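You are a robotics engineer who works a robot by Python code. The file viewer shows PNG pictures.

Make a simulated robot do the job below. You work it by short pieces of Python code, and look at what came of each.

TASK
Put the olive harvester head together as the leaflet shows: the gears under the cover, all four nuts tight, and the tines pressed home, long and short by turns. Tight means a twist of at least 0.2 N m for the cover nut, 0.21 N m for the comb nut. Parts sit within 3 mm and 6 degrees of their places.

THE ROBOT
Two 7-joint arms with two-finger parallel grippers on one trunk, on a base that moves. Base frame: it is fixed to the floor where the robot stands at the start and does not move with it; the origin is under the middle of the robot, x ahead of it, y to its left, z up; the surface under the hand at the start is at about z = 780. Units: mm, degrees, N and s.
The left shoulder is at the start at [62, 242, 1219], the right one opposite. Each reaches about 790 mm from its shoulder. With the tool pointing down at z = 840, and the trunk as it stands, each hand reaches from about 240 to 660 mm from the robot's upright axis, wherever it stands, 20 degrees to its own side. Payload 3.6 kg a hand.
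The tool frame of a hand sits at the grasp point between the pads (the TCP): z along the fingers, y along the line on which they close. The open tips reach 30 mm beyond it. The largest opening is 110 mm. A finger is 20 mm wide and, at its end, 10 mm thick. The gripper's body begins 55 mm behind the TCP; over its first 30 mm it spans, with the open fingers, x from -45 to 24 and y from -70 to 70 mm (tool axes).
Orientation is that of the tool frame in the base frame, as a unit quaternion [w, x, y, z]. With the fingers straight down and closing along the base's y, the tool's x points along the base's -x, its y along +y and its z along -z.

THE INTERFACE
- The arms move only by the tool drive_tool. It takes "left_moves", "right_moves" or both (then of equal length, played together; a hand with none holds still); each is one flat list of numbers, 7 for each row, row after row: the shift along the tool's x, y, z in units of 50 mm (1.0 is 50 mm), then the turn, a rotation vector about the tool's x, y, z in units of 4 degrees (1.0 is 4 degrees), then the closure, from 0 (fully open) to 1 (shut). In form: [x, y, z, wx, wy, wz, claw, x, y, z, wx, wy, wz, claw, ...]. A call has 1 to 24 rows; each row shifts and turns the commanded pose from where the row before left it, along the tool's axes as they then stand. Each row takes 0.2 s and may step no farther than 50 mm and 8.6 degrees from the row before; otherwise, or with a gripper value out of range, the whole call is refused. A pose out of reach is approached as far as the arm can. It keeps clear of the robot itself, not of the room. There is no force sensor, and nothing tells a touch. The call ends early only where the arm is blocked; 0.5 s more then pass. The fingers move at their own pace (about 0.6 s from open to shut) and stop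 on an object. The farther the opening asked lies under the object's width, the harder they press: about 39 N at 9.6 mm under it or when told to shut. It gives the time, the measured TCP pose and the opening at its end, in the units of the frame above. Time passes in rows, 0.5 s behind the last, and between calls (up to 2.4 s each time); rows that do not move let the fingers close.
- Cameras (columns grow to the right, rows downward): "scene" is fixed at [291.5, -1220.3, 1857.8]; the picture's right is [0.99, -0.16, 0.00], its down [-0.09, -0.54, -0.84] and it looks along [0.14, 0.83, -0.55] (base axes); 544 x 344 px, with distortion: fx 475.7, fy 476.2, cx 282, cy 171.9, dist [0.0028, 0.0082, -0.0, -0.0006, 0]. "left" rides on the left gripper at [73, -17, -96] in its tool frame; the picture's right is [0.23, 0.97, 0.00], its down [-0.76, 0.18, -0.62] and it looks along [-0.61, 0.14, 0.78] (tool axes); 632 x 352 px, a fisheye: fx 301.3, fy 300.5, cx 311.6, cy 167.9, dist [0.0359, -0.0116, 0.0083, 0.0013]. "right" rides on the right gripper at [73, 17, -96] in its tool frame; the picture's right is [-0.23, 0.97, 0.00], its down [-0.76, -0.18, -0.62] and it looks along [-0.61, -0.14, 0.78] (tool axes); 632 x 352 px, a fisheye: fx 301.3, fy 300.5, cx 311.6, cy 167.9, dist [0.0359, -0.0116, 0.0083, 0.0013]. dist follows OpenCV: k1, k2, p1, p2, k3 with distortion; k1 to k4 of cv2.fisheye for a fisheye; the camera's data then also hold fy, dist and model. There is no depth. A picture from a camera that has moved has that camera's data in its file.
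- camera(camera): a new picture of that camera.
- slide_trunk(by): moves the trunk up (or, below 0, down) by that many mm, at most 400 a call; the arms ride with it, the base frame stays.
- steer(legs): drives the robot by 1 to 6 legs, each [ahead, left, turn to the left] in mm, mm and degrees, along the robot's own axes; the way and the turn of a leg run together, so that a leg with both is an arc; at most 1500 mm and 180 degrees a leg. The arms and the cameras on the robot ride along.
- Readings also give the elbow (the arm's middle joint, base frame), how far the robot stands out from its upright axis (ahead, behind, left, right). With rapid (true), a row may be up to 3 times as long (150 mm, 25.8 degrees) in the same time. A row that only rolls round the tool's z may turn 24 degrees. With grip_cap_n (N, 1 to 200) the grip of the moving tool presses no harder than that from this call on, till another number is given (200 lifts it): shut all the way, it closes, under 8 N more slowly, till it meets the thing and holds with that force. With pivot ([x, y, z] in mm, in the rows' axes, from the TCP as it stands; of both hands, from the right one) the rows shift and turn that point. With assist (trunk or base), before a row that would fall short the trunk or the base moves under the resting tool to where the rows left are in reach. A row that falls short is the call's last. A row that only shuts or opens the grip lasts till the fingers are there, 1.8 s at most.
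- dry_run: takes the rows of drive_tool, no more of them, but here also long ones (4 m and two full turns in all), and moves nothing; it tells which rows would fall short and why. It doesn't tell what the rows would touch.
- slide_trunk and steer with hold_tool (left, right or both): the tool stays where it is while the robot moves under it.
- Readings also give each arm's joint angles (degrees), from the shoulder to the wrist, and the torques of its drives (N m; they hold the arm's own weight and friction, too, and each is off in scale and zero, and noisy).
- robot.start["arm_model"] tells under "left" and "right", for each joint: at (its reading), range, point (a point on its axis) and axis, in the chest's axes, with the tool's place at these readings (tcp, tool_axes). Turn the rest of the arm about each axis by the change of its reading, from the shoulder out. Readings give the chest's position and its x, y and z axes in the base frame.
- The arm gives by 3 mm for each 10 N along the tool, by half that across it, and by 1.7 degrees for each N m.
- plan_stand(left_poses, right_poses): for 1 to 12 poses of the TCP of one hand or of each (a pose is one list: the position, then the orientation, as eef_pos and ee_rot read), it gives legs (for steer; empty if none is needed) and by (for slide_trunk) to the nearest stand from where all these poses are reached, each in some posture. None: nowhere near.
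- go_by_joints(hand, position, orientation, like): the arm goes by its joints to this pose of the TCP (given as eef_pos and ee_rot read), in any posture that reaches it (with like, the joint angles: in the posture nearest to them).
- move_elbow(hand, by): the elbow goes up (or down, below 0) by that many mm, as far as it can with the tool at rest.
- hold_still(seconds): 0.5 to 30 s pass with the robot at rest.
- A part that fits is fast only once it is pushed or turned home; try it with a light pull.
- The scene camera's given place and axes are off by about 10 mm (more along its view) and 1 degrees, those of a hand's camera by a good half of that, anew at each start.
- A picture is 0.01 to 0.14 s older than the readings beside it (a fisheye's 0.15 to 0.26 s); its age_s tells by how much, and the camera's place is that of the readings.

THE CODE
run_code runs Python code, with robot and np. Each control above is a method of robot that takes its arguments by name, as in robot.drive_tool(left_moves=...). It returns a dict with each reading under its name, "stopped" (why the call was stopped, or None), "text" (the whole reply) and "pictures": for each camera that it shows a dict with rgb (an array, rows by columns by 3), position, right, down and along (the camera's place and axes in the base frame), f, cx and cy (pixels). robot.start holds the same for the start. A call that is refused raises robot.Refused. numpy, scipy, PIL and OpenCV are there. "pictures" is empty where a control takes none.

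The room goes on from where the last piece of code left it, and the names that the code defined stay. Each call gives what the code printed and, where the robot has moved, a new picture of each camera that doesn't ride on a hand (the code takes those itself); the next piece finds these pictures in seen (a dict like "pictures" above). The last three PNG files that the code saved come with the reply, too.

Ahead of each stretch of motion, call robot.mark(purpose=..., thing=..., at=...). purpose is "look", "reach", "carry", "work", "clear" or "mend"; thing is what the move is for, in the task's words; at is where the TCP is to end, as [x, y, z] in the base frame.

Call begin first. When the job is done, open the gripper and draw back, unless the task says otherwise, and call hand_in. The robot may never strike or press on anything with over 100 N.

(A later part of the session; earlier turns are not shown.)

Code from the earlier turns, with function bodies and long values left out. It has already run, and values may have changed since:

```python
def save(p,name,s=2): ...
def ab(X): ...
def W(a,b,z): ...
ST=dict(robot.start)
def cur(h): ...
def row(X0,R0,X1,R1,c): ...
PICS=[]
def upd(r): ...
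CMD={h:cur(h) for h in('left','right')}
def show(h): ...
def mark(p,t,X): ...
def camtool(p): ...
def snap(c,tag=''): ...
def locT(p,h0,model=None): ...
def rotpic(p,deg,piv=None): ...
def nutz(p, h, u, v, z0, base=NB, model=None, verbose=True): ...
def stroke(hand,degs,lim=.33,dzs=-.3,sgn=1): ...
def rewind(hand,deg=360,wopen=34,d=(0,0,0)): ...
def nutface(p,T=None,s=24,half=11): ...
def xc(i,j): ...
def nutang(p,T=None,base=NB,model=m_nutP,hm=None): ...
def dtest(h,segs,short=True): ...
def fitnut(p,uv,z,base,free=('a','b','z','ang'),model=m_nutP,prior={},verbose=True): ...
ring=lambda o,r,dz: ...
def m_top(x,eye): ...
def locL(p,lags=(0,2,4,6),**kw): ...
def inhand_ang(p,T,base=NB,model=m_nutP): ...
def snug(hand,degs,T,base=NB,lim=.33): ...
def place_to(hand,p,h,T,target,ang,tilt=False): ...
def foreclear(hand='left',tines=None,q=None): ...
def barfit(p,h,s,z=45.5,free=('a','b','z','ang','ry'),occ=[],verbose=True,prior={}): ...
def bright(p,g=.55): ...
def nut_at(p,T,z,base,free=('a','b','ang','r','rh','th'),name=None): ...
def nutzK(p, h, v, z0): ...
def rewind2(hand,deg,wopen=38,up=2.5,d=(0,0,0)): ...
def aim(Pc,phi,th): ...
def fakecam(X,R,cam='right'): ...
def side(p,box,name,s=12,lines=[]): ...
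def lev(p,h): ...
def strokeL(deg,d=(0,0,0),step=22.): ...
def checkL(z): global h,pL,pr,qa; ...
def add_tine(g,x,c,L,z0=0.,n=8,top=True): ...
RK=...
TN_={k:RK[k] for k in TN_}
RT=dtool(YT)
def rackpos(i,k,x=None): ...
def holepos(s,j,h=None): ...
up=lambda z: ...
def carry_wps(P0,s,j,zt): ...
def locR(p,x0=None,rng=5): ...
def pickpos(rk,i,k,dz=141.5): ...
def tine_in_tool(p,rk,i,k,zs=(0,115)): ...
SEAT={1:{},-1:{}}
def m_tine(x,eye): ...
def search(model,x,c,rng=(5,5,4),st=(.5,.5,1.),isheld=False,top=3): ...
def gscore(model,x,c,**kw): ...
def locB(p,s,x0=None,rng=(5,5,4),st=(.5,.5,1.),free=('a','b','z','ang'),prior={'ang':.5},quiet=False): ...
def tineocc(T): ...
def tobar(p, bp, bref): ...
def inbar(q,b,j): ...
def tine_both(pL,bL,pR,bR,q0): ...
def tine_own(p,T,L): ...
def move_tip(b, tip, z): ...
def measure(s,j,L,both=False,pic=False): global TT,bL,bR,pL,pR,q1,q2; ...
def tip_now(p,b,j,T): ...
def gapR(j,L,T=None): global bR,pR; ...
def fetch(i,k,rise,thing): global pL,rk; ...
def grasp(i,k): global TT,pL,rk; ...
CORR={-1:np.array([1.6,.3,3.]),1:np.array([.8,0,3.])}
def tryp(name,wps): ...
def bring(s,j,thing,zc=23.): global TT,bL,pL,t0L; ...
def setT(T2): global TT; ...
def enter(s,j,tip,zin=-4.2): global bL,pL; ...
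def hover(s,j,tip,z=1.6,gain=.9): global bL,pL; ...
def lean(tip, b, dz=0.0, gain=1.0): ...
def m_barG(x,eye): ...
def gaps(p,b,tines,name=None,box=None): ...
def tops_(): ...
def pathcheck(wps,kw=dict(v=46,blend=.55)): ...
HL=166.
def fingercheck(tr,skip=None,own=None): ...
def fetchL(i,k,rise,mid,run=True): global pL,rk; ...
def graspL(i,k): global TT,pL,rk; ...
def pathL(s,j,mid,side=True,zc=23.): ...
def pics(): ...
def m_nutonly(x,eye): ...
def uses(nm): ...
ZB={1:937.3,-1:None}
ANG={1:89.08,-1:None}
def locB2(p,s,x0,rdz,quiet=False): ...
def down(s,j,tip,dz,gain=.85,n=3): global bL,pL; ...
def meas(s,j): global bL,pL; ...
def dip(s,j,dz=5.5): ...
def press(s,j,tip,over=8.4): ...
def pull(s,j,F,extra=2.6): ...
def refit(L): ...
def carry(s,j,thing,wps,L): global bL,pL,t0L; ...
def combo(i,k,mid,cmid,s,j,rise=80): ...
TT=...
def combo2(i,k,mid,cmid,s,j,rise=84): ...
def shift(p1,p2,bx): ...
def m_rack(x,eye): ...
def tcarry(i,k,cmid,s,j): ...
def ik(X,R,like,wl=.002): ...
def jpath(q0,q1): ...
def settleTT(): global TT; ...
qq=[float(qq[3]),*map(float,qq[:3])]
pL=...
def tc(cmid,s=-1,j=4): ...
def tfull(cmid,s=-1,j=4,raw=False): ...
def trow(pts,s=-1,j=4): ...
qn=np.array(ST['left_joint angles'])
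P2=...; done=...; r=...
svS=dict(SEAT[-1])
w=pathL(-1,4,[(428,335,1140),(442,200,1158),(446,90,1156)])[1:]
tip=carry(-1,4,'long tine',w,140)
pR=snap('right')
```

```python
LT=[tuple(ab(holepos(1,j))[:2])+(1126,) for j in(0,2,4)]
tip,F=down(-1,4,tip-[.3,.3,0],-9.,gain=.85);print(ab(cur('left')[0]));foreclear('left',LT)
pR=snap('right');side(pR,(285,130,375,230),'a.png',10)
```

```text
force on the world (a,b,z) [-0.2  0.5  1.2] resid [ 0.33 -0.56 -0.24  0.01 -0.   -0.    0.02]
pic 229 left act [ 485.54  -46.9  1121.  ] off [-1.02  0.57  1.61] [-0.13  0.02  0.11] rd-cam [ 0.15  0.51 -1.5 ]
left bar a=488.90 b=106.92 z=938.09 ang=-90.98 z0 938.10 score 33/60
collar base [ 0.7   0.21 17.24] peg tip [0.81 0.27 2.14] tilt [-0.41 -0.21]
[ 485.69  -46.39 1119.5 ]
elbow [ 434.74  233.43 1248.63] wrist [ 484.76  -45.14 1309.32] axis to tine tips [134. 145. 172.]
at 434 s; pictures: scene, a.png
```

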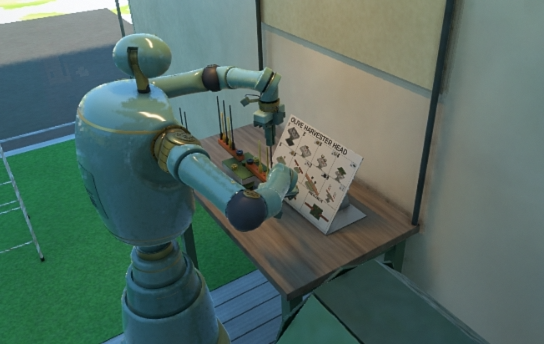

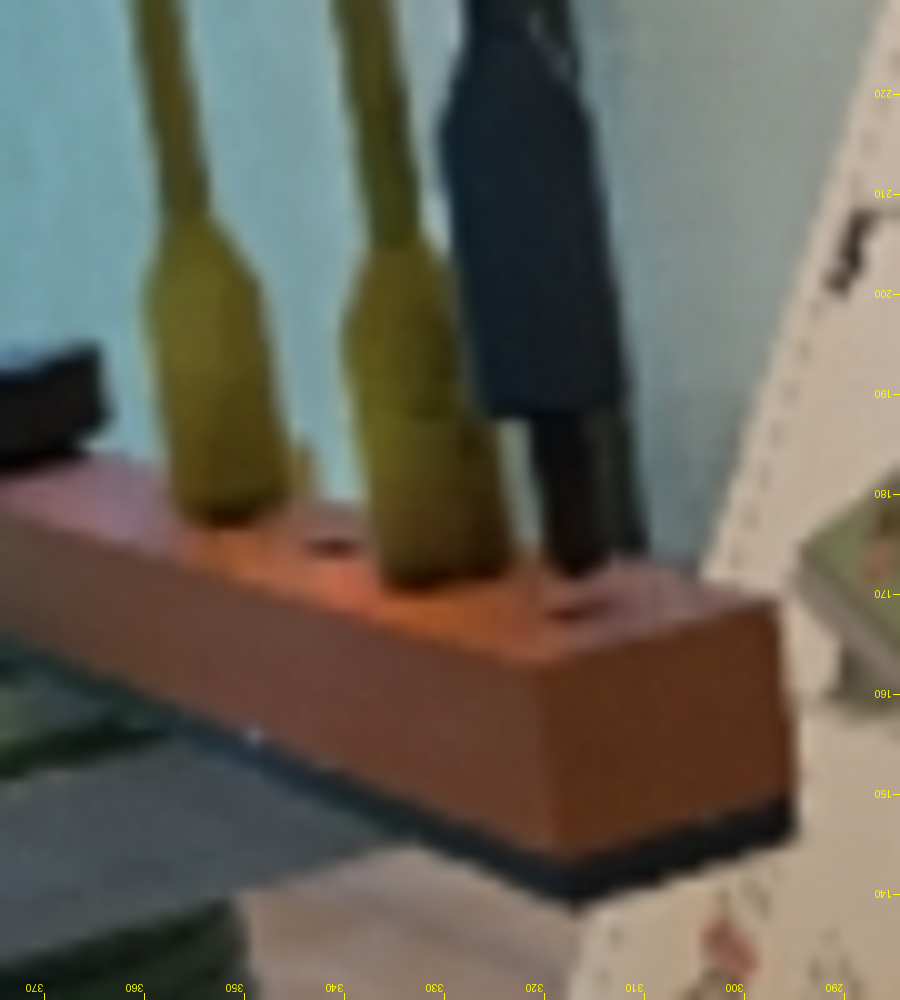

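```python
mark('work','long tine',holepos(-1,4)-RT@TT[0])
tip,F=dip(-1,4,7.)
if tip[2]<-2.6 and abs(F[2])<4.:
    tip,F=press(-1,4,tip+[0,0,.8],over=9.6)
foreclear('left',LT)
pR=snap('right');side(pR,(285,130,375,230),'a.png',10)
```

```text
force on the world (a,b,z) [-0.2 -0.9 -1. ] resid [ 0.44 -1.35 -0.28 -0.55  0.01 -0.01  0.02]
pic 231 left act [ 484.21  -46.84 1113.48] off [-2.36  0.63  1.09] [0.34 0.04 0.12] rd-cam [ 1.24 -0.1   0.82]
left bar a=487.69 b=106.91 z=935.87 ang=-91.05 z0 935.78 score 35/64
read [ 485.44  -46.94 1114.3 ]
collar base [-0.7   0.17 11.94] peg tip [-0.72  0.22 -3.16] tilt [ 0.05 -0.18]
force on the world (a,b,z) [  0.5  -1.3 -25. ] resid [ 0.66 -1.37 -0.54  0.1  -0.   -0.01  0.02]
pic 232 left act [ 484.55  -47.19 1100.29] off [-2.02  0.28 10.23] [ 0.1  -0.02  0.14] rd-cam [ 1.25 -0.67  1.01]
left bar a=488.25 b=106.10 z=935.55 ang=-91.14 z0 935.59 score 26/67
read [ 485.79  -47.86 1101.3 ]
collar base [-0.49  0.38 -0.93] peg tip [ -0.44   0.45 -16.03] tilt [-0.18 -0.25]
elbow [ 434.97  234.51 1237.12] wrist [ 484.36  -45.57 1291.03] axis to tine tips [123. 135. 164.]
at 436 s; pictures: scene, a.png
```

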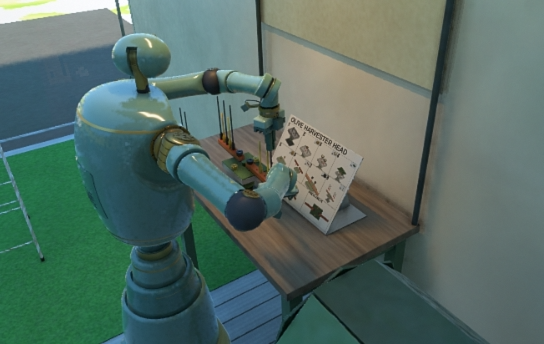

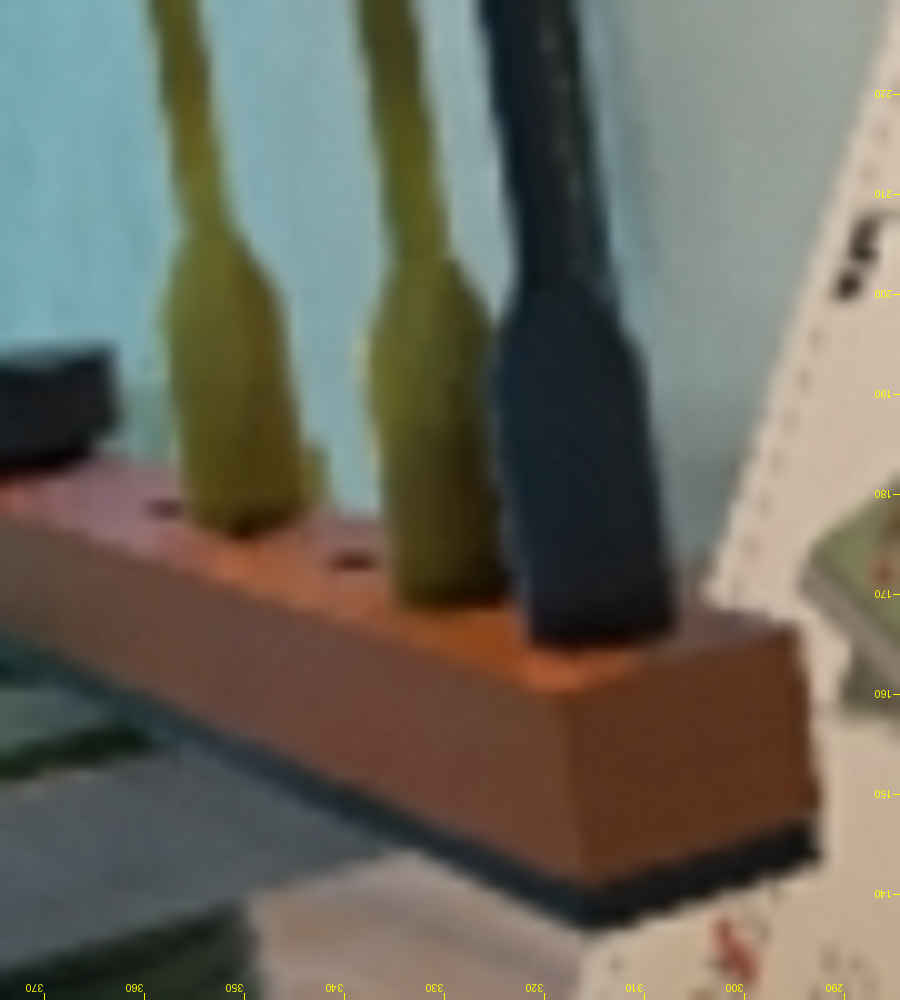

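```python
tip,F=pull(-1,4,F,extra=3.)
SEAT[-1][4]=TN_['Ll']
pR=snap('right');side(pR,(285,130,375,230),'a.png',8)
def combo3(i,k,mid,cmid,s,j,rise=84):
    X,R=CMD['left'];P=pickpos(RK,i,k,HL+7);Xe=holepos(s,j)+up(HL+26);xe=ab(Xe)
    w1=[(X+up(rise),RT)]+[(W(*m),RT) for m in mid]+[(P+up(96),RT),(P,RT,None,36)]
    w2=[(P+up(20),RT)]+[(W(*m),RT) for m in cmid]+[(W(450,xe[1]+12,xe[2]+15),RT),(Xe,RT),(Xe-up(34),RT)]
    X0,R0=CMD['left'];rows=[]
    for t in w1+w2: rows+=row(X0,R0,t[0],t[1],1.);X0,R0=t[:2]
    tx=robot.dry_run(left_moves=[float(v) for v in rows])['text']
    return 'ok' if 'every row' in tx else 'n1=%d '%len(w1)+tx[28:90]
for k in(3,4):
  b_=422.7+50*k
  for mid in([(440,40,1180),(436,330,1150),(430,450,1075)],[(440,40,1180),(436,330,1130),(432,450,1060)],[(440,40,1180),(440,330,1170),(445,470,1100)]):
    print(k,[combo3(1,k,mid,cm,-1,2) for cm in([(425,b_-50,1020),(415,440,1075),(428,335,1140),(442,200,1158)],[(405,b_-20,1000),(405,440,1040),(425,320,1130),(442,200,1158)])])
```

```text
force on the world (a,b,z) [ 0.6 -1.   3.9] resid [ 0.03 -0.73  0.02  0.04 -0.   -0.01  0.01]
pic 234 left act [ 486.25  -48.17 1103.34] off [-0.32 -0.7  -0.99] [0.26 0.23 0.19] rd-cam [ 0.38  1.9  -1.24]
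left bar a=488.63 b=105.64 z=937.99 ang=-90.91 z0 937.84 score 32/67
read [ 486.63  -46.27 1102.1 ]
collar base [-0.44  0.37 -0.33] peg tip [ -0.43   0.37 -15.43] tilt [-0.03 -0.  ]
3 ['ok', 'ok']
3 ['ok', 'ok']
3 ['ok', 'ok']
4 ['ok', 'ok']
4 ['ok', 'ok']
4 ['ok', 'ok']
at 437 s; pictures: scene, a.png
```

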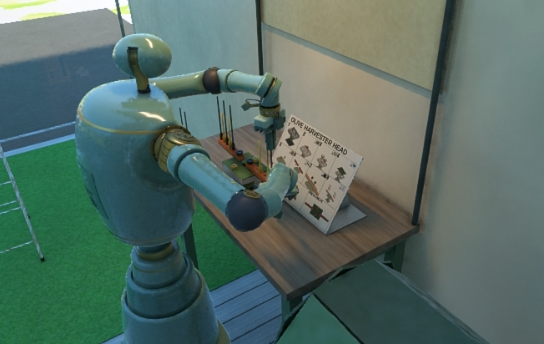

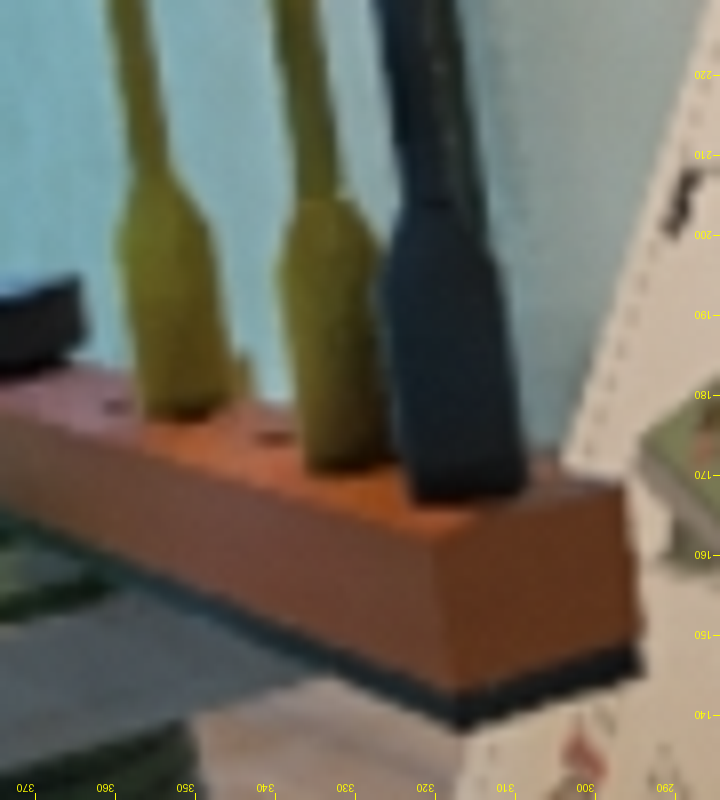

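```python
fetchL(1,3,86,[(445,40,1182),(436,330,1150),(430,450,1082)])
save(pL,'a.png',2)
```

```text
clearance fingers, palm (10, 17) ok 22
left t 442.0 ab [435.35 574.05 971.2 ] yaw -69.9 err [-1.6   1.77 -1.9 ] [-0.08  0.08  0.11] w 21.4 
   q [71.5, 92.5, -75.5, 113.9, 115.4, -95.5, -18.6] tq [5.36, 5.54, 6.53, -0.31, -0.13, -0.08, -0.18] elb [ 162.99  656.41 1213.7 ] chest z 1217.9
   roll room [[150.0, -190.0]]
pic 236 left act [436.01 573.89 972.08] off [-0.95  1.61 -1.02] [-0.06  0.13  0.05] rd-cam [-0.66  0.16 -0.88]
rack a=382.90 b=421.53 z=798.87 ang=-0.29 rx=0.01 ry=-0.06 inl 145 162
collar base in tool [ -3.35   2.02 173.12] rod at the pads [-3.35  1.48 17.12]
at 442 s; pictures: scene, a.png
```

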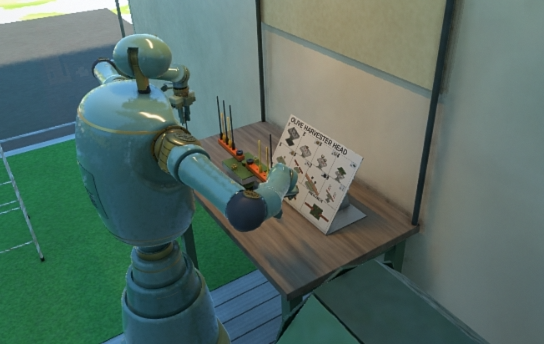

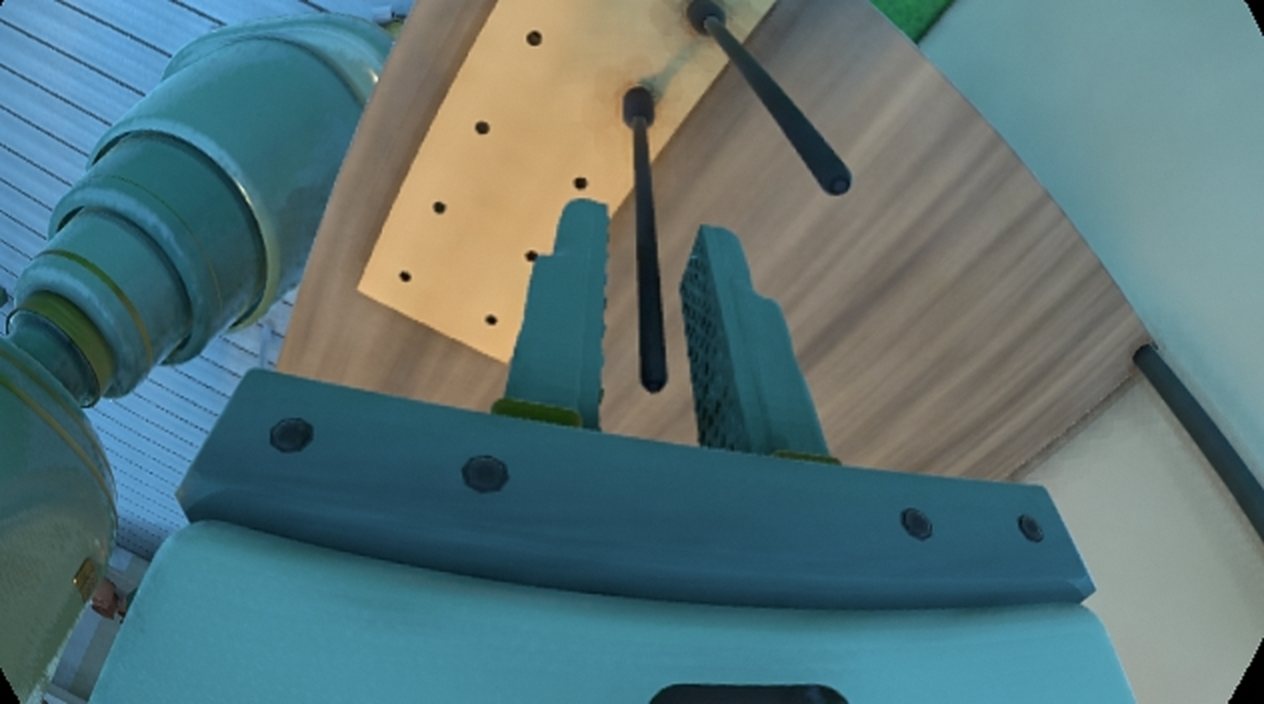

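```python
graspL(1,3);settleTT()
for mid in([(437,520,994),(428,450,1030),(430,335,1135)],[(434,525,1005),(422,440,1060),(428,335,1140)],[(425,523,1020),(415,440,1075),(428,335,1140)],[(440,540,1040),(435,440,1110),(435,335,1150)],[(445,500,994),(435,420,1030),(430,330,1130)],[(415,530,994),(405,440,1030),(425,330,1130)]):
    print(pathcheck(pathL(-1,2,mid+[(442,200,1158),(446,100,1156)]))[1])
```

```text
left t 443.3 ab [436.78 571.64 965.1 ] yaw -69.9 err [-2.28  2.2  -0.87] [-0.22  0.14  0.16] w 4.4 
   q [71.0, 91.8, -75.9, 113.8, 114.2, -94.3, -18.4] tq [5.63, 5.71, 6.48, 0.14, -0.05, -0.16, -0.15] elb [ 166.3   655.01 1213.2 ] chest z 1217.9
   roll room [[150.0, -190.0]]
pic 237 left act [436.79 570.13 965.45] off [-2.27  0.69 -0.53] [-0.22  0.18  0.2 ] rd-cam [-0.01  1.5  -0.35]
rack a=381.57 b=421.17 z=800.13 ang=-0.23 rx=-0.15 ry=0.16 inl 140 166
collar base in tool [  1.01   0.92 165.85] rod at the pads [0.88 1.2  9.85]
refit [  1.36   0.5  165.45] rc 6.71 TT [  1.01   0.92 165.45]
(11, 22, -6, 'ok', 20)
(11, 22, 3, 'ok', 20)
(11, 22, 11, 'ok', 20)
(11, 20, 25, 'ok', 20)
(11, 22, -18, 'ok', 20)
(11, 24, -5, 'ok', 20)
at 443 s; pictures: scene
```

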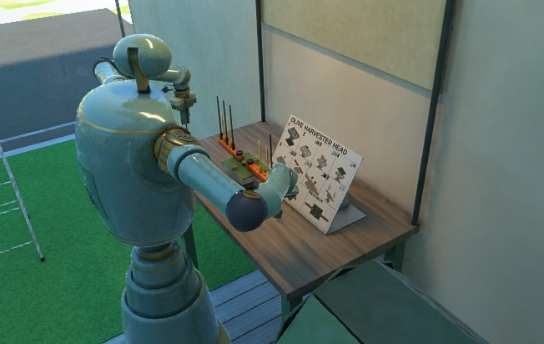

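```python
CORR[-1]=np.array([2.2,-.8,1.5])
w=pathL(-1,2,[(432,520,1005),(415,440,1084),(428,335,1144),(442,200,1158),(446,100,1156)])
print(pathcheck(w)[1]);assert pathcheck(w)[1][2]>8
tip=carry(-1,2,'long tine',w,140);foreclear('left',LT)
pics()
pR=snap('right');side(pR,(295,135,385,235),'c.png',9)
```

```text
(10, 23, 15, 'ok', 20)
(10, 23, 15, 'ok', 20)
left t 447.4 ab [ 487.3     2.22 1128.1 ] yaw -69.9 err [-0.32 -1.21  1.45] [-0.08  0.08  0.11] w 4.4 
   q [103.1, -5.1, -78.4, 81.2, 140.0, -127.4, 63.5] tq [13.47, 0.95, 6.91, -0.33, -0.08, -0.1, -0.24] elb [ 446.83  286.72 1256.1 ] chest z 1219.5
   roll room [[260.0, -150.0]]
pic 238 left act [ 486.78    2.52 1127.46] off [-0.84 -0.91  0.81] [0.1  0.18 0.08] rd-cam [ 0.52 -0.3   0.64]
left bar a=488.87 b=107.07 z=936.25 ang=-90.79 z0 935.96 score 65/137
refit [  1.72   0.16 165.45] rc 6.46 TT [  1.18   0.5  165.45]
collar base [ 1.   -1.15 25.76] peg tip [ 0.97 -1.19 10.66] tilt [0.1  0.18]
elbow [ 448.33  283.04 1256.71] wrist [ 487.08    2.77 1317.83] axis to tine tips [142. 137. 149.]
at 447 s; pictures: scene, a.png, b.png, c.png
```

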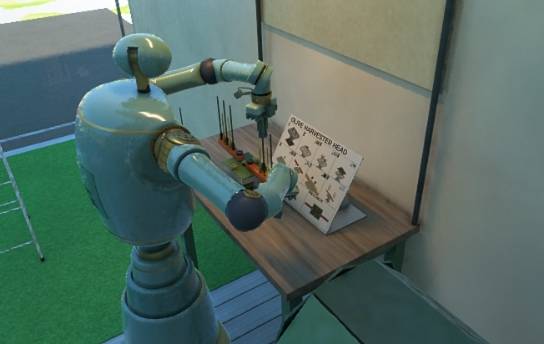

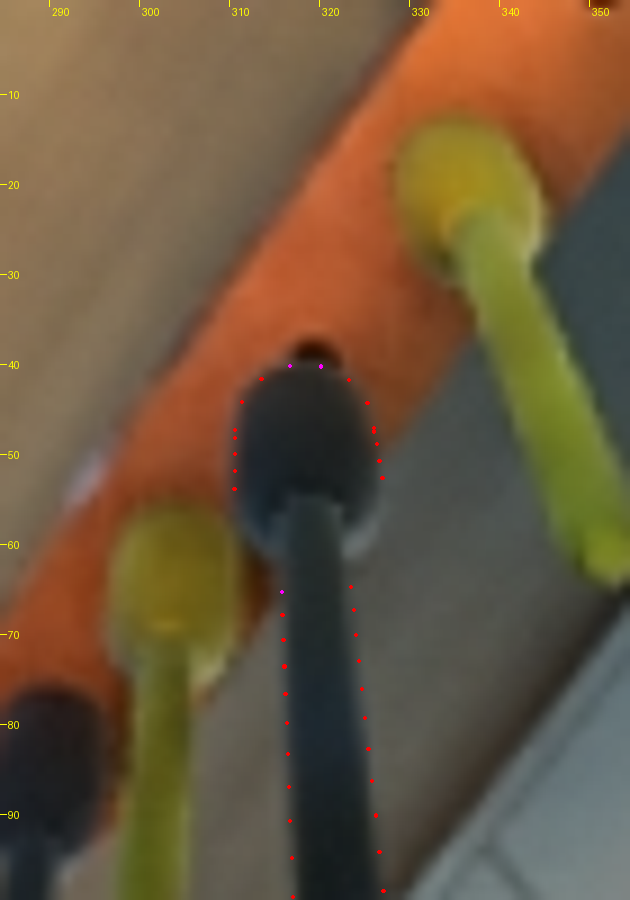

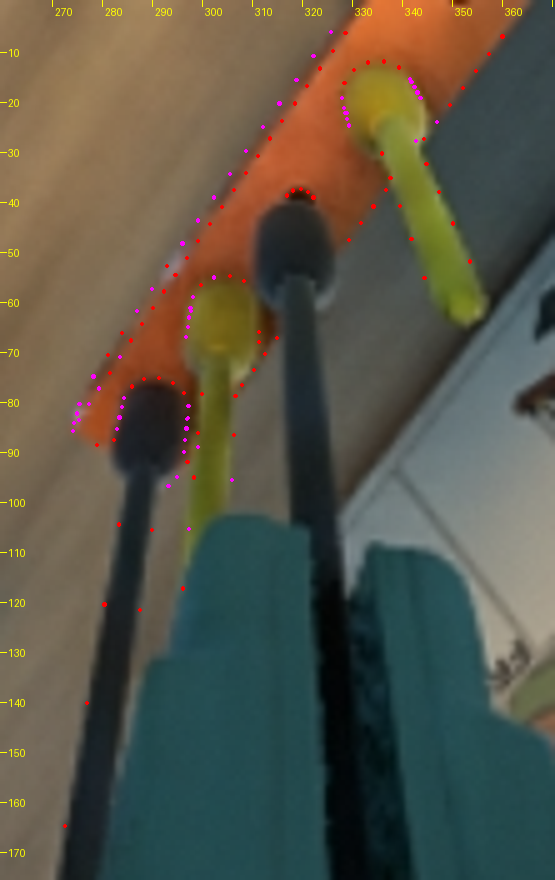

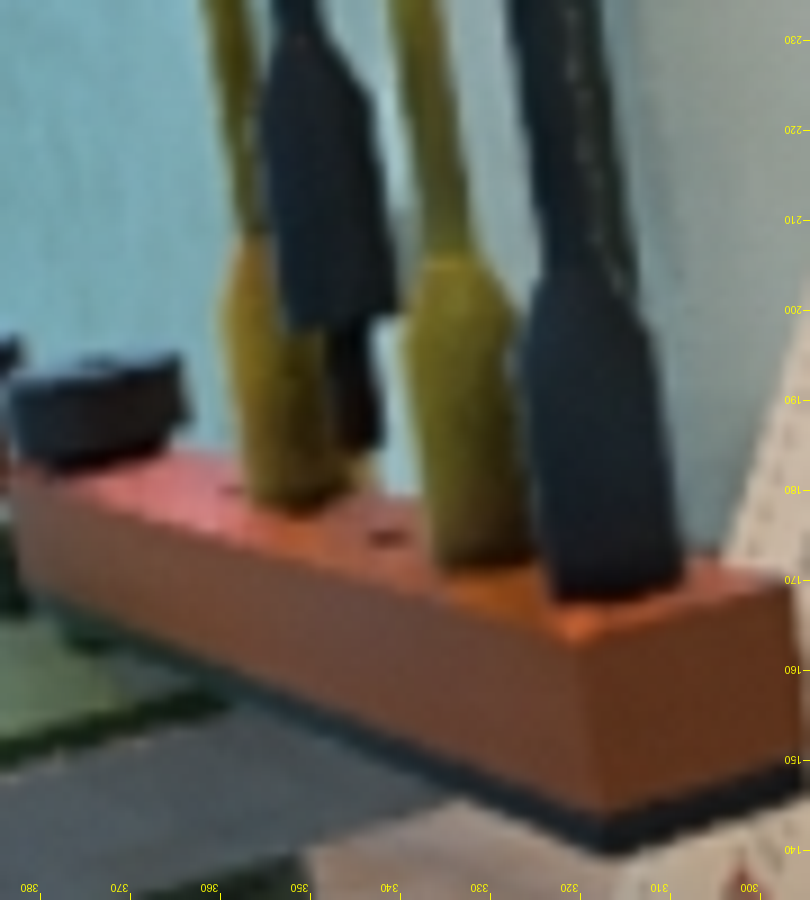

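```python
tip,F=down(-1,2,tip-[-.1,.3,0],-9.,gain=.85);print(ab(cur('left')[0]))
pR=snap('right');side(pR,(320,160,370,215),'c.png',16)
```

```text
force on the world (a,b,z) [-0.2  0.5  0.7] resid [ 0.4  -1.31 -0.25 -0.15  0.   -0.02  0.09]
pic 240 left act [ 488.2     4.38 1117.9 ] off [-0.08  0.48  0.25] [-0.16  0.38  0.13] rd-cam [ 1.1   0.56 -0.9 ]
left bar a=488.48 b=107.80 z=937.55 ang=-90.71 z0 937.50 score 61/136
collar base [ 0.2   0.53 14.92] peg tip [ 0.21  0.48 -0.18] tilt [-0.02  0.18]
[ 489.3     4.93 1117.  ]
at 448 s; pictures: scene, c.png
```

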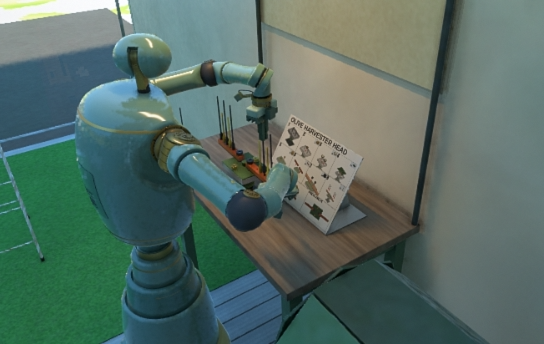

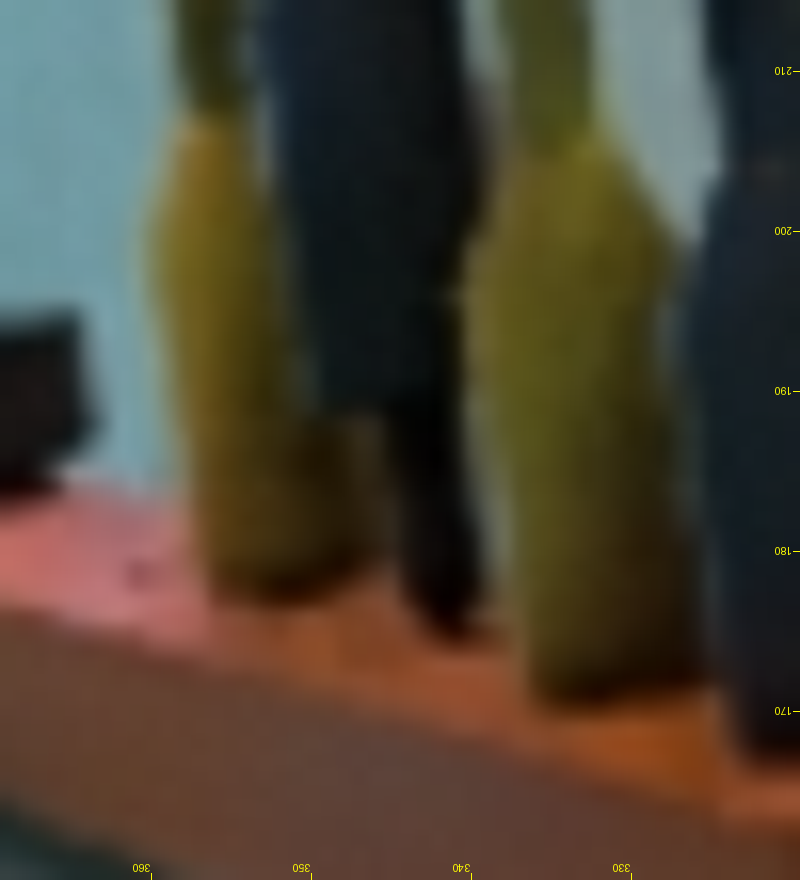

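```python
mark('work','long tine',holepos(-1,2)-RT@TT[0])
tip,F=dip(-1,2,4.5)
if tip[2]<-2.6 and abs(F[2])<4.:
    tip,F=press(-1,2,tip+[0,0,.3],over=9.2)
foreclear('left',LT)
pR=snap('right');side(pR,(295,135,385,235),'c.png',9)
```

```text
force on the world (a,b,z) [-0.1  1.5 -1. ] resid [ 0.05 -0.5  -0.03 -0.24  0.   -0.01  0.1 ]
pic 242 left act [ 487.36    3.81 1113.9 ] off [-0.91 -0.08  0.75] [-0.16  0.24  0.08] rd-cam [ 0.34  0.75 -1.  ]
left bar a=488.05 b=107.22 z=937.60 ang=-90.72 z0 937.60 score 61/135
read [ 487.7     4.56 1112.9 ]
collar base [ 0.18  0.55 10.85] peg tip [ 0.19  0.54 -4.25] tilt [-0.02  0.04]
force on the world (a,b,z) [  0.3   0.3 -23.5] resid [ 0.9  -0.9  -0.73 -0.27  0.    0.    0.06]
pic 243 left act [ 487.47    4.24 1102.14] off [-0.8   0.35  9.34] [ 0.02  0.03 -0.01] rd-cam [ 0.54 -0.69  0.36]
left bar a=488.98 b=107.80 z=936.35 ang=-90.86 z0 936.24 score 54/135
read [ 488.01    3.54 1102.5 ]
collar base [-0.2   0.57  0.34] peg tip [ -0.24   0.62 -14.76] tilt [ 0.16 -0.16]
elbow [ 448.43  284.58 1237.73] wrist [ 486.27    2.63 1291.17] axis to tine tips [124. 119. 132.]
at 450 s; pictures: scene, c.png
```

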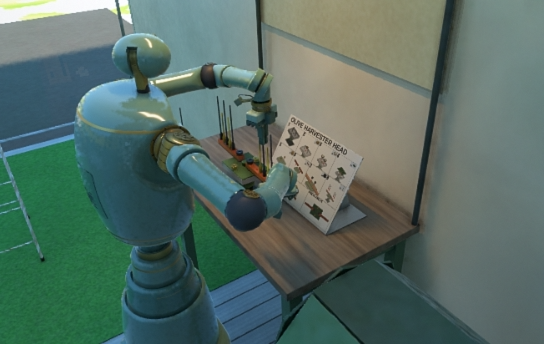

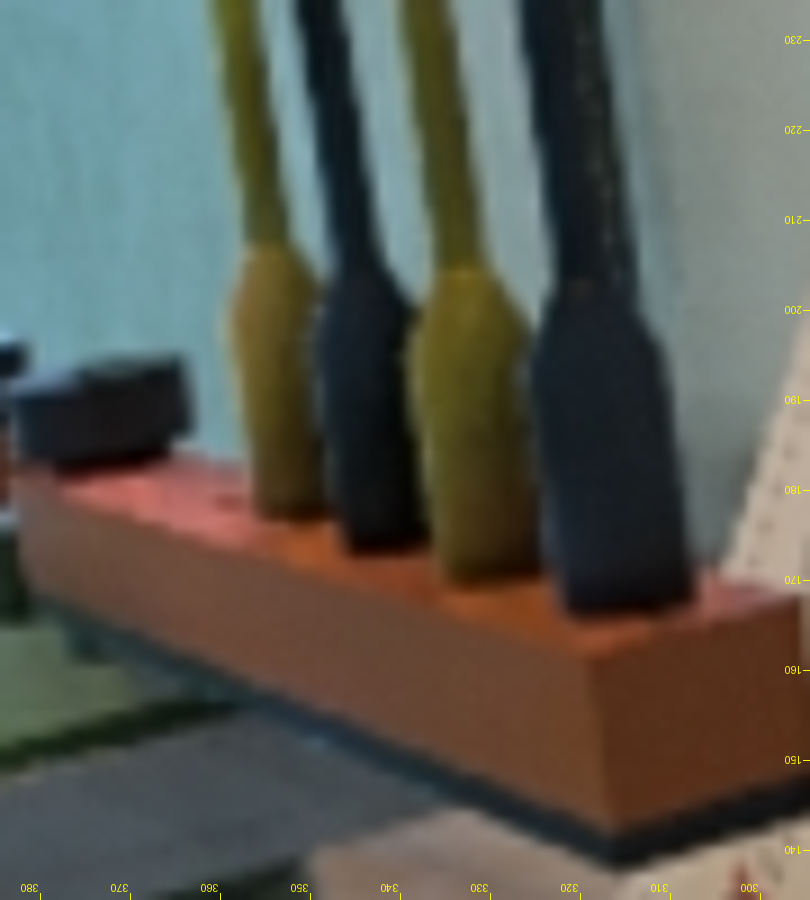

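```python
tip,F=pull(-1,2,F,extra=4.)
SEAT[-1][2]=TN_['Ll']
mid=[(445,90,1182),(436,330,1150),(430,470,1078)]
print([combo3(1,4,mid,cm,-1,0) for cm in([(430,540,1000),(415,440,1084),(428,335,1144),(442,200,1158)],[(425,560,1020),(415,440,1084),(428,335,1144),(442,200,1158)])])
fetchL(1,4,84,mid,run=False)
```

```text
force on the world (a,b,z) [0.8 1.4 9.9] resid [ 0.33 -1.61 -0.2  -0.19  0.   -0.02  0.08]
pic 245 left act [ 488.99    2.79 1104.36] off [ 0.72 -1.1  -3.03] [-0.06  0.42  0.01] rd-cam [-0.94  0.62 -0.26]
left bar a=488.86 b=106.86 z=939.97 ang=-90.66 z0 936.86 score 60/134
read [ 488.06    3.41 1104.1 ]
collar base [ 0.56  0.74 -1.05] peg tip [  0.54   0.68 -16.15] tilt [0.07 0.22]
['ok', 'ok']
clearance fingers, palm (9, 19) ok 22
at 451 s; pictures: scene
```

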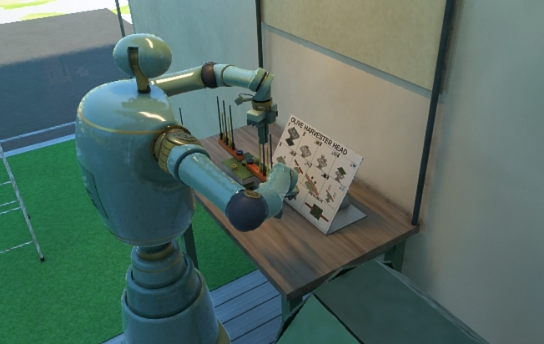

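```python
print([shift(PICS[243],PICS[245],b_) for b_ in((308,38,330,62),(292,60,312,84),(326,14,348,36))])
fetchL(1,4,84,mid)
save(pL,'a.png',2)
```

```text
[(array([0., 0.]), 0.99), (array([0., 0.]), 0.98), (array([-0.17, -0.17]), 0.97)]
clearance fingers, palm (9, 19) ok 22
left t 456.7 ab [436.23 622.99 972.  ] yaw -70.0 err [-0.93  0.71 -1.1 ] [ 0.    0.   -0.04] w 21.4 
   q [76.9, 94.0, -81.5, 105.6, 116.5, -94.0, -29.3] tq [5.18, 4.1, 7.14, -0.31, -0.05, -0.19, -0.12] elb [ 152.46  654.07 1216.2 ] chest z 1220.4
   roll room [[140.0, -200.0]]
pic 246 left act [436.25 623.28 972.18] off [-0.9   1.01 -0.92] [-0.01  0.05 -0.03] rd-cam [-0.03 -0.29 -0.18]
rack a=383.36 b=422.29 z=799.51 ang=-0.30 rx=0.13 ry=0.14 inl 135 144
collar base in tool [ -2.29   2.64 172.35] rod at the pads [-2.74  2.77 16.35]
at 457 s; pictures: scene, a.png
```

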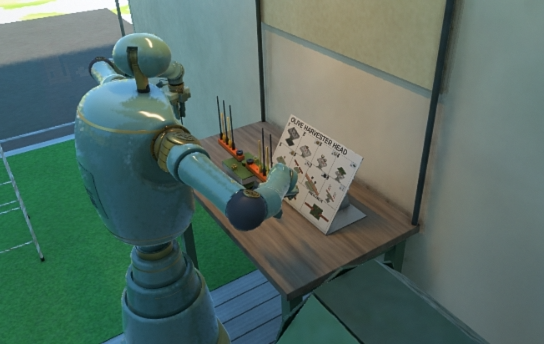

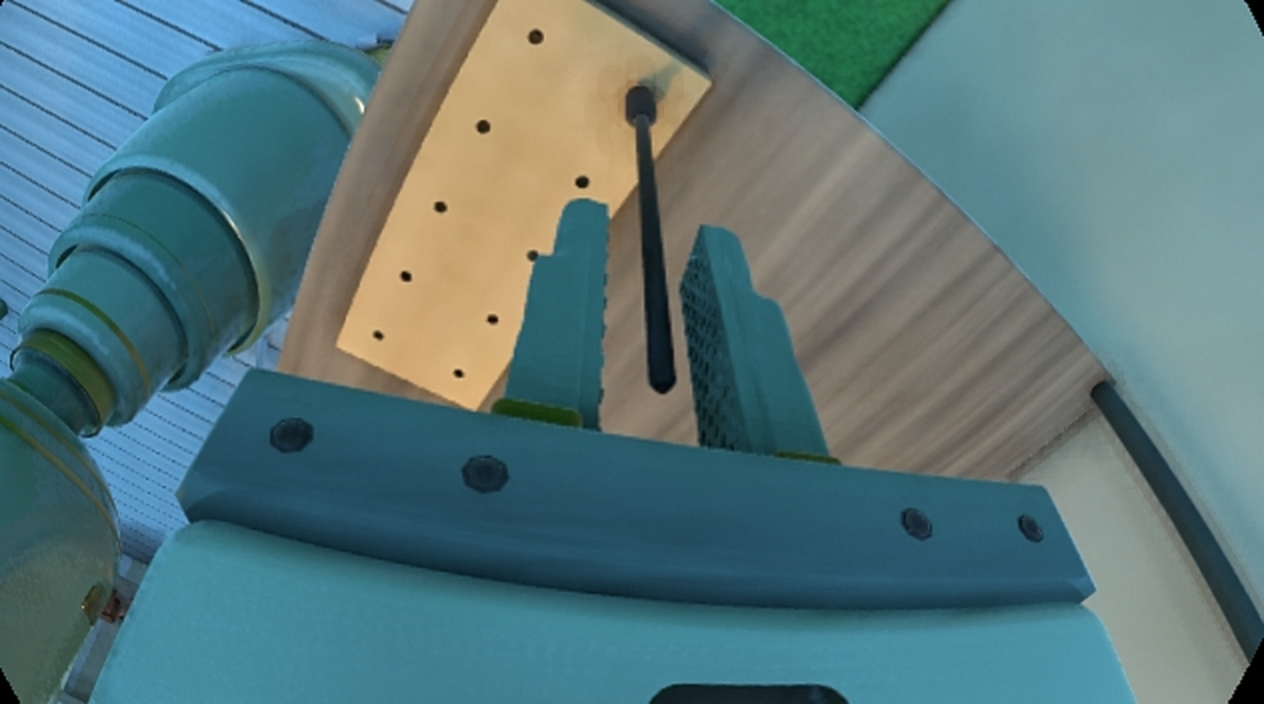

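```python
graspL(1,4);settleTT()
CORR[-1]=np.array([2.6,.2,1.5])
for m0 in((434,545,998),(430,560,1015),(440,530,994)):
    print(pathcheck(pathL(-1,0,[m0,(415,440,1084),(428,335,1144),(442,200,1158)]))[1])
w=pathL(-1,0,[(434,540,998),(415,440,1084),(428,335,1144),(442,200,1158)]);assert pathcheck(w)[1][2]>8
tip=carry(-1,0,'long tine',w,140);foreclear('left',LT)
pics()
pR=snap('right');side(pR,(315,145,395,225),'c.png',10)
```

```text
left t 458.0 ab [440.39 619.34 968.3 ] yaw -70.0 err [ 0.64 -1.47  1.55] [-0.    0.21 -0.07] w 4.4 
   q [76.5, 93.2, -81.8, 105.5, 115.7, -93.2, -28.8] tq [5.87, 4.42, 6.98, -0.34, -0.04, -0.13, -0.17] elb [ 155.24  653.9  1221.2 ] chest z 1220.4
   roll room [[140.0, -200.0]]
pic 247 left act [438.46 618.08 966.56] off [-1.3  -2.72 -0.19] [-0.08  0.08 -0.08] rd-cam [1.93 1.26 1.74]
rack a=381.68 b=420.94 z=799.66 ang=-0.33 rx=-0.04 ry=0.00 inl 140 152
collar base in tool [  2.78   0.44 167.04] rod at the pads [ 2.71  0.33 11.03]
refit [  2.65   0.4  166.65] rc 6.76 TT [  2.78   0.44 166.64]
(10, 22, 15, 'ok', 20)
(10, 23, 16, 'ok', 20)
(10, 22, 15, 'ok', 20)
(10, 23, 15, 'ok', 20)
left t 462.1 ab [ 489.49   54.3  1126.1 ] yaw -70.0 err [-0.1  -0.72 -1.74] [ 0.    0.   -0.04] w 4.3 
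   q [103.3, 4.8, -79.8, 91.4, 140.9, -125.2, 62.5] tq [13.98, 0.7, 7.0, -0.61, -0.01, -0.1, -0.16] elb [ 450.74  334.61 1258.6 ] chest z 1220.4
   roll room [[260.0, -150.0]]
pic 248 left act [ 488.93   54.93 1126.07] off [-0.66 -0.09 -1.76] [-0.07  0.02  0.01] rd-cam [ 0.56 -0.63  0.03]
left bar a=488.44 b=106.60 z=936.41 ang=-90.60 z0 936.57 score 85/194
refit [  2.89   0.21 166.62] rc 6.46 TT [  2.71   0.4  166.64]
collar base [-0.8   0.39 23.03] peg tip [-0.78  0.39  7.93] tilt [-0.07  0.02]
elbow [ 452.68  335.98 1259.11] wrist [ 489.32   54.34 1314.99] axis to tine tips [152. 144. 138.]
at 462 s; pictures: scene, a.png, b.png, c.png
```

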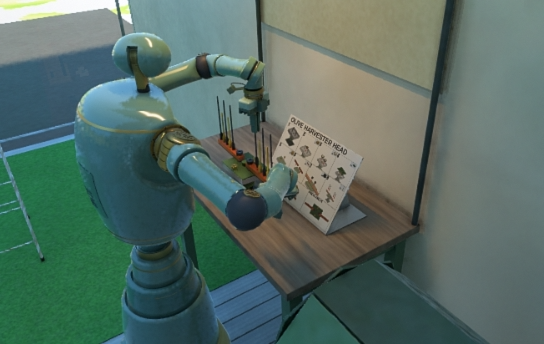

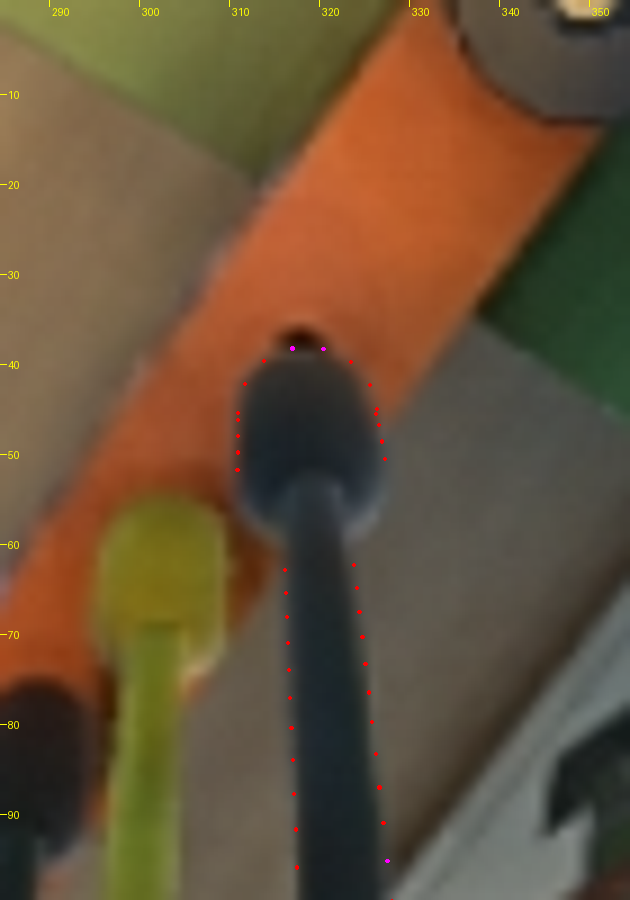

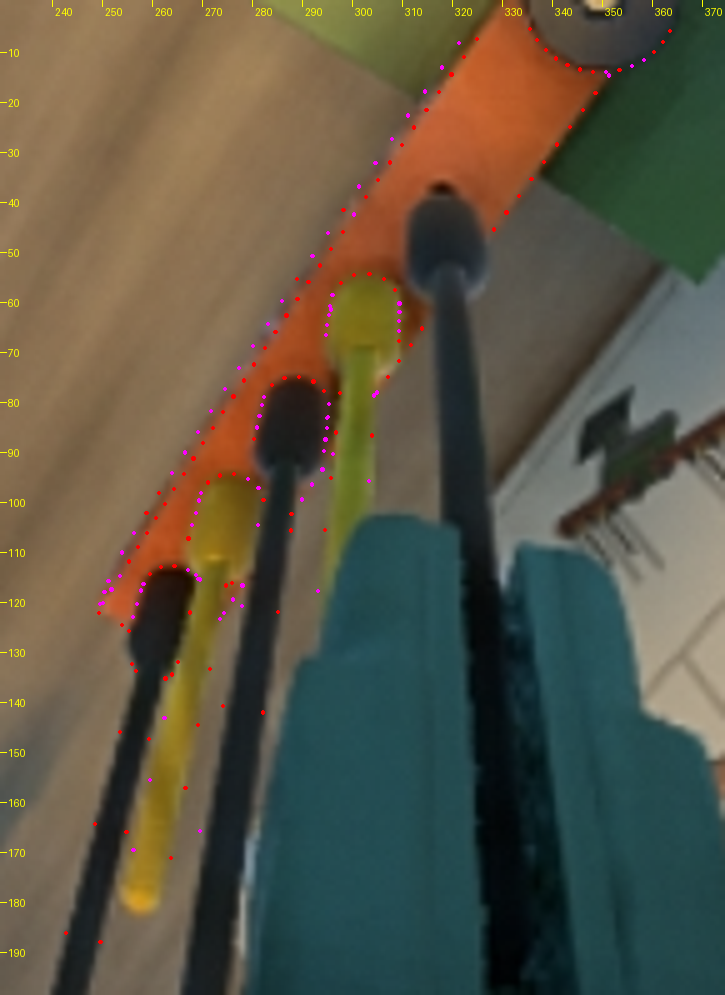

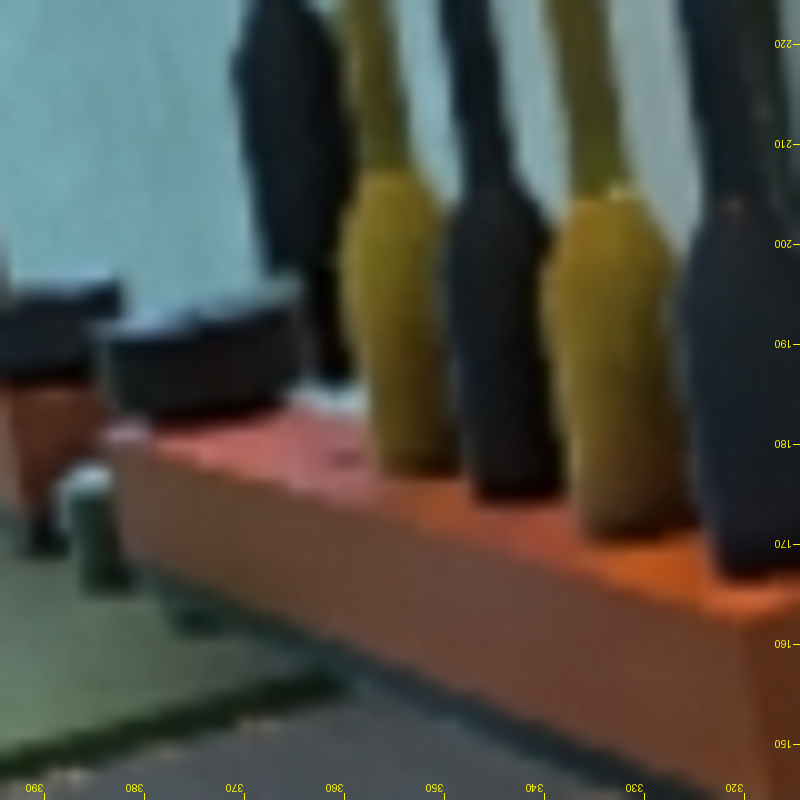

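```python
tip,F=down(-1,0,tip-[0,.5,0],-6.3,gain=.8);print(ab(cur('left')[0]))
pR=snap('right');side(pR,(340,165,380,210),'c.png',18)
```

```text
force on the world (a,b,z) [-0.   0.1  0.1] resid [ 0.05 -0.23 -0.02  0.05 -0.   -0.    0.04]
pic 250 left act [ 489.96   54.67 1120.68] off [ 0.33 -0.03 -0.86] [ 0.08  0.07 -0.05] rd-cam [ 0.73  1.07 -0.08]
left bar a=488.52 b=106.05 z=934.23 ang=-90.63 z0 936.68 score 84/193
collar base [-1.26  1.26 19.81] peg tip [-1.25  1.24  4.71] tilt [-0.02  0.06]
[ 490.69   55.73 1120.6 ]
at 463 s; pictures: scene, c.png
```

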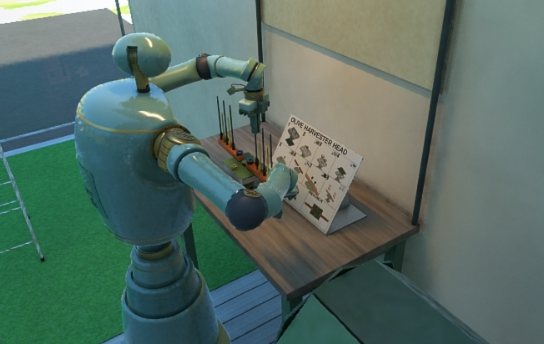

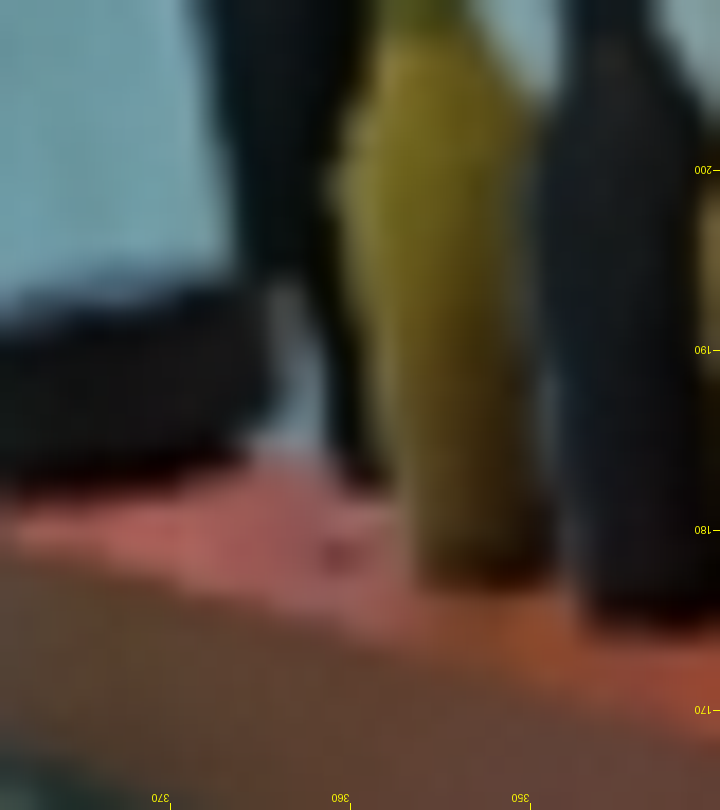

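```python
tip,F=down(-1,0,np.array([-1.15,.85,4.5]),-3.6,gain=.9,n=2);print(ab(cur('left')[0]))
pR=snap('right');side(pR,(340,165,380,210),'c.png',18)
```

```text
force on the world (a,b,z) [ 0.1 -0.1  0.5] resid [ 0.07 -0.73  0.02  0.21 -0.   -0.01  0.02]
pic 252 left act [ 489.46   54.77 1118.55] off [0.23 0.6  0.61] [ 0.21  0.01 -0.08] rd-cam [ 0.25 -0.46 -0.85]
left bar a=489.04 b=107.09 z=936.41 ang=-90.71 z0 937.45 score 85/194
collar base [-0.25  0.14 15.49] peg tip [-0.24  0.11  0.39] tilt [-0.04  0.12]
[ 489.71   54.31 1117.7 ]
at 464 s; pictures: scene, c.png
```

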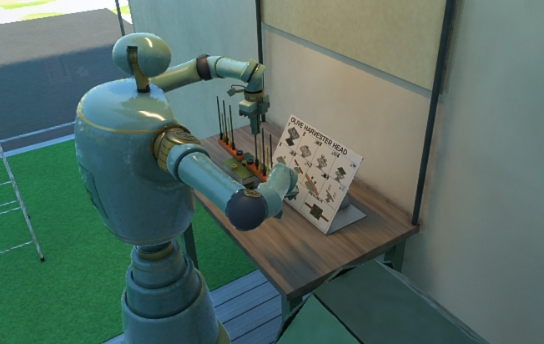

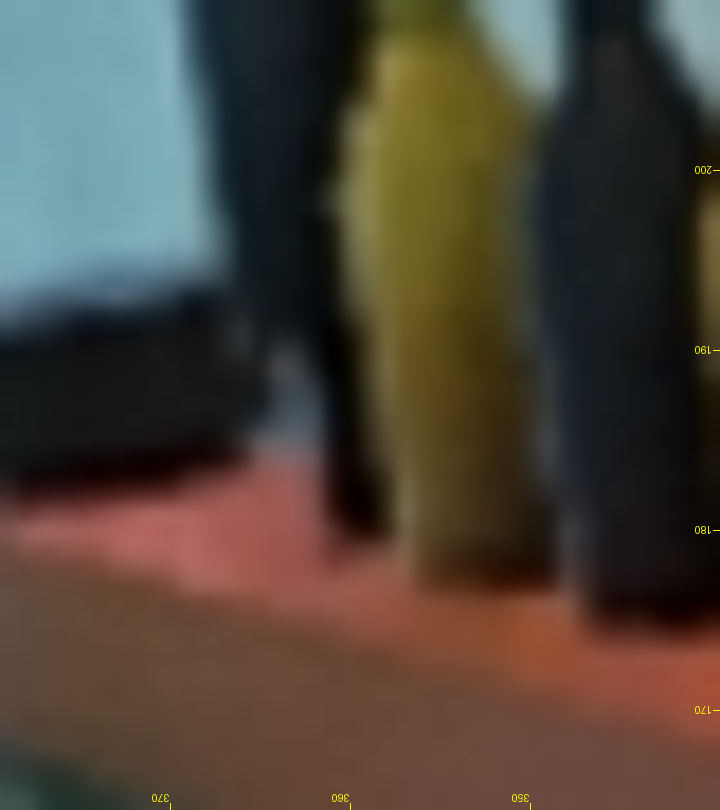

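```python
mark('work','long tine',holepos(-1,0)-RT@TT[0])
tip,F=dip(-1,0,5.)
if tip[2]<-2.6 and abs(F[2])<4.:
    tip,F=press(-1,0,tip+[0,0,.5],over=9.2)
foreclear('left',LT)
pR=snap('right');side(pR,(295,135,395,235),'c.png',9)
```

```text
force on the world (a,b,z) [ 0.2 -0.2 -3.4] resid [-0.2  -0.22  0.2   0.16 -0.   -0.01  0.04]
pic 254 left act [ 489.14   54.43 1115.06] off [-0.09  0.26  2.12] [ 0.18 -0.07  0.06] rd-cam [-0.58 -0.26 -0.96]
left bar a=488.91 b=105.98 z=937.43 ang=-90.54 z0 937.56 score 85/196
read [ 488.56   54.18 1114.1 ]
collar base [-0.92  0.04 11.  ] peg tip [-0.9   0.03 -4.1 ] tilt [-0.07  0.03]
force on the world (a,b,z) [ -0.   -1.5 -22.7] resid [ 0.74 -0.67 -0.56  0.28 -0.01  0.    0.05]
pic 255 left act [ 488.86   53.98 1104.11] off [-0.37 -0.19 11.87] [ 0.18 -0.15  0.07] rd-cam [-0.21  1.14 -0.31]
left bar a=489.12 b=105.51 z=936.12 ang=-90.69 z0 936.91 score 83/197
read [ 488.66   55.12 1103.8 ]
collar base [-0.95 -0.09  1.34] peg tip [ -0.93  -0.08 -13.76] tilt [-0.07 -0.04]
elbow [ 453.95  337.51 1244.15] wrist [ 488.65   54.41 1293.37] axis to tine tips [136. 129. 123.]
at 466 s; pictures: scene, c.png
```

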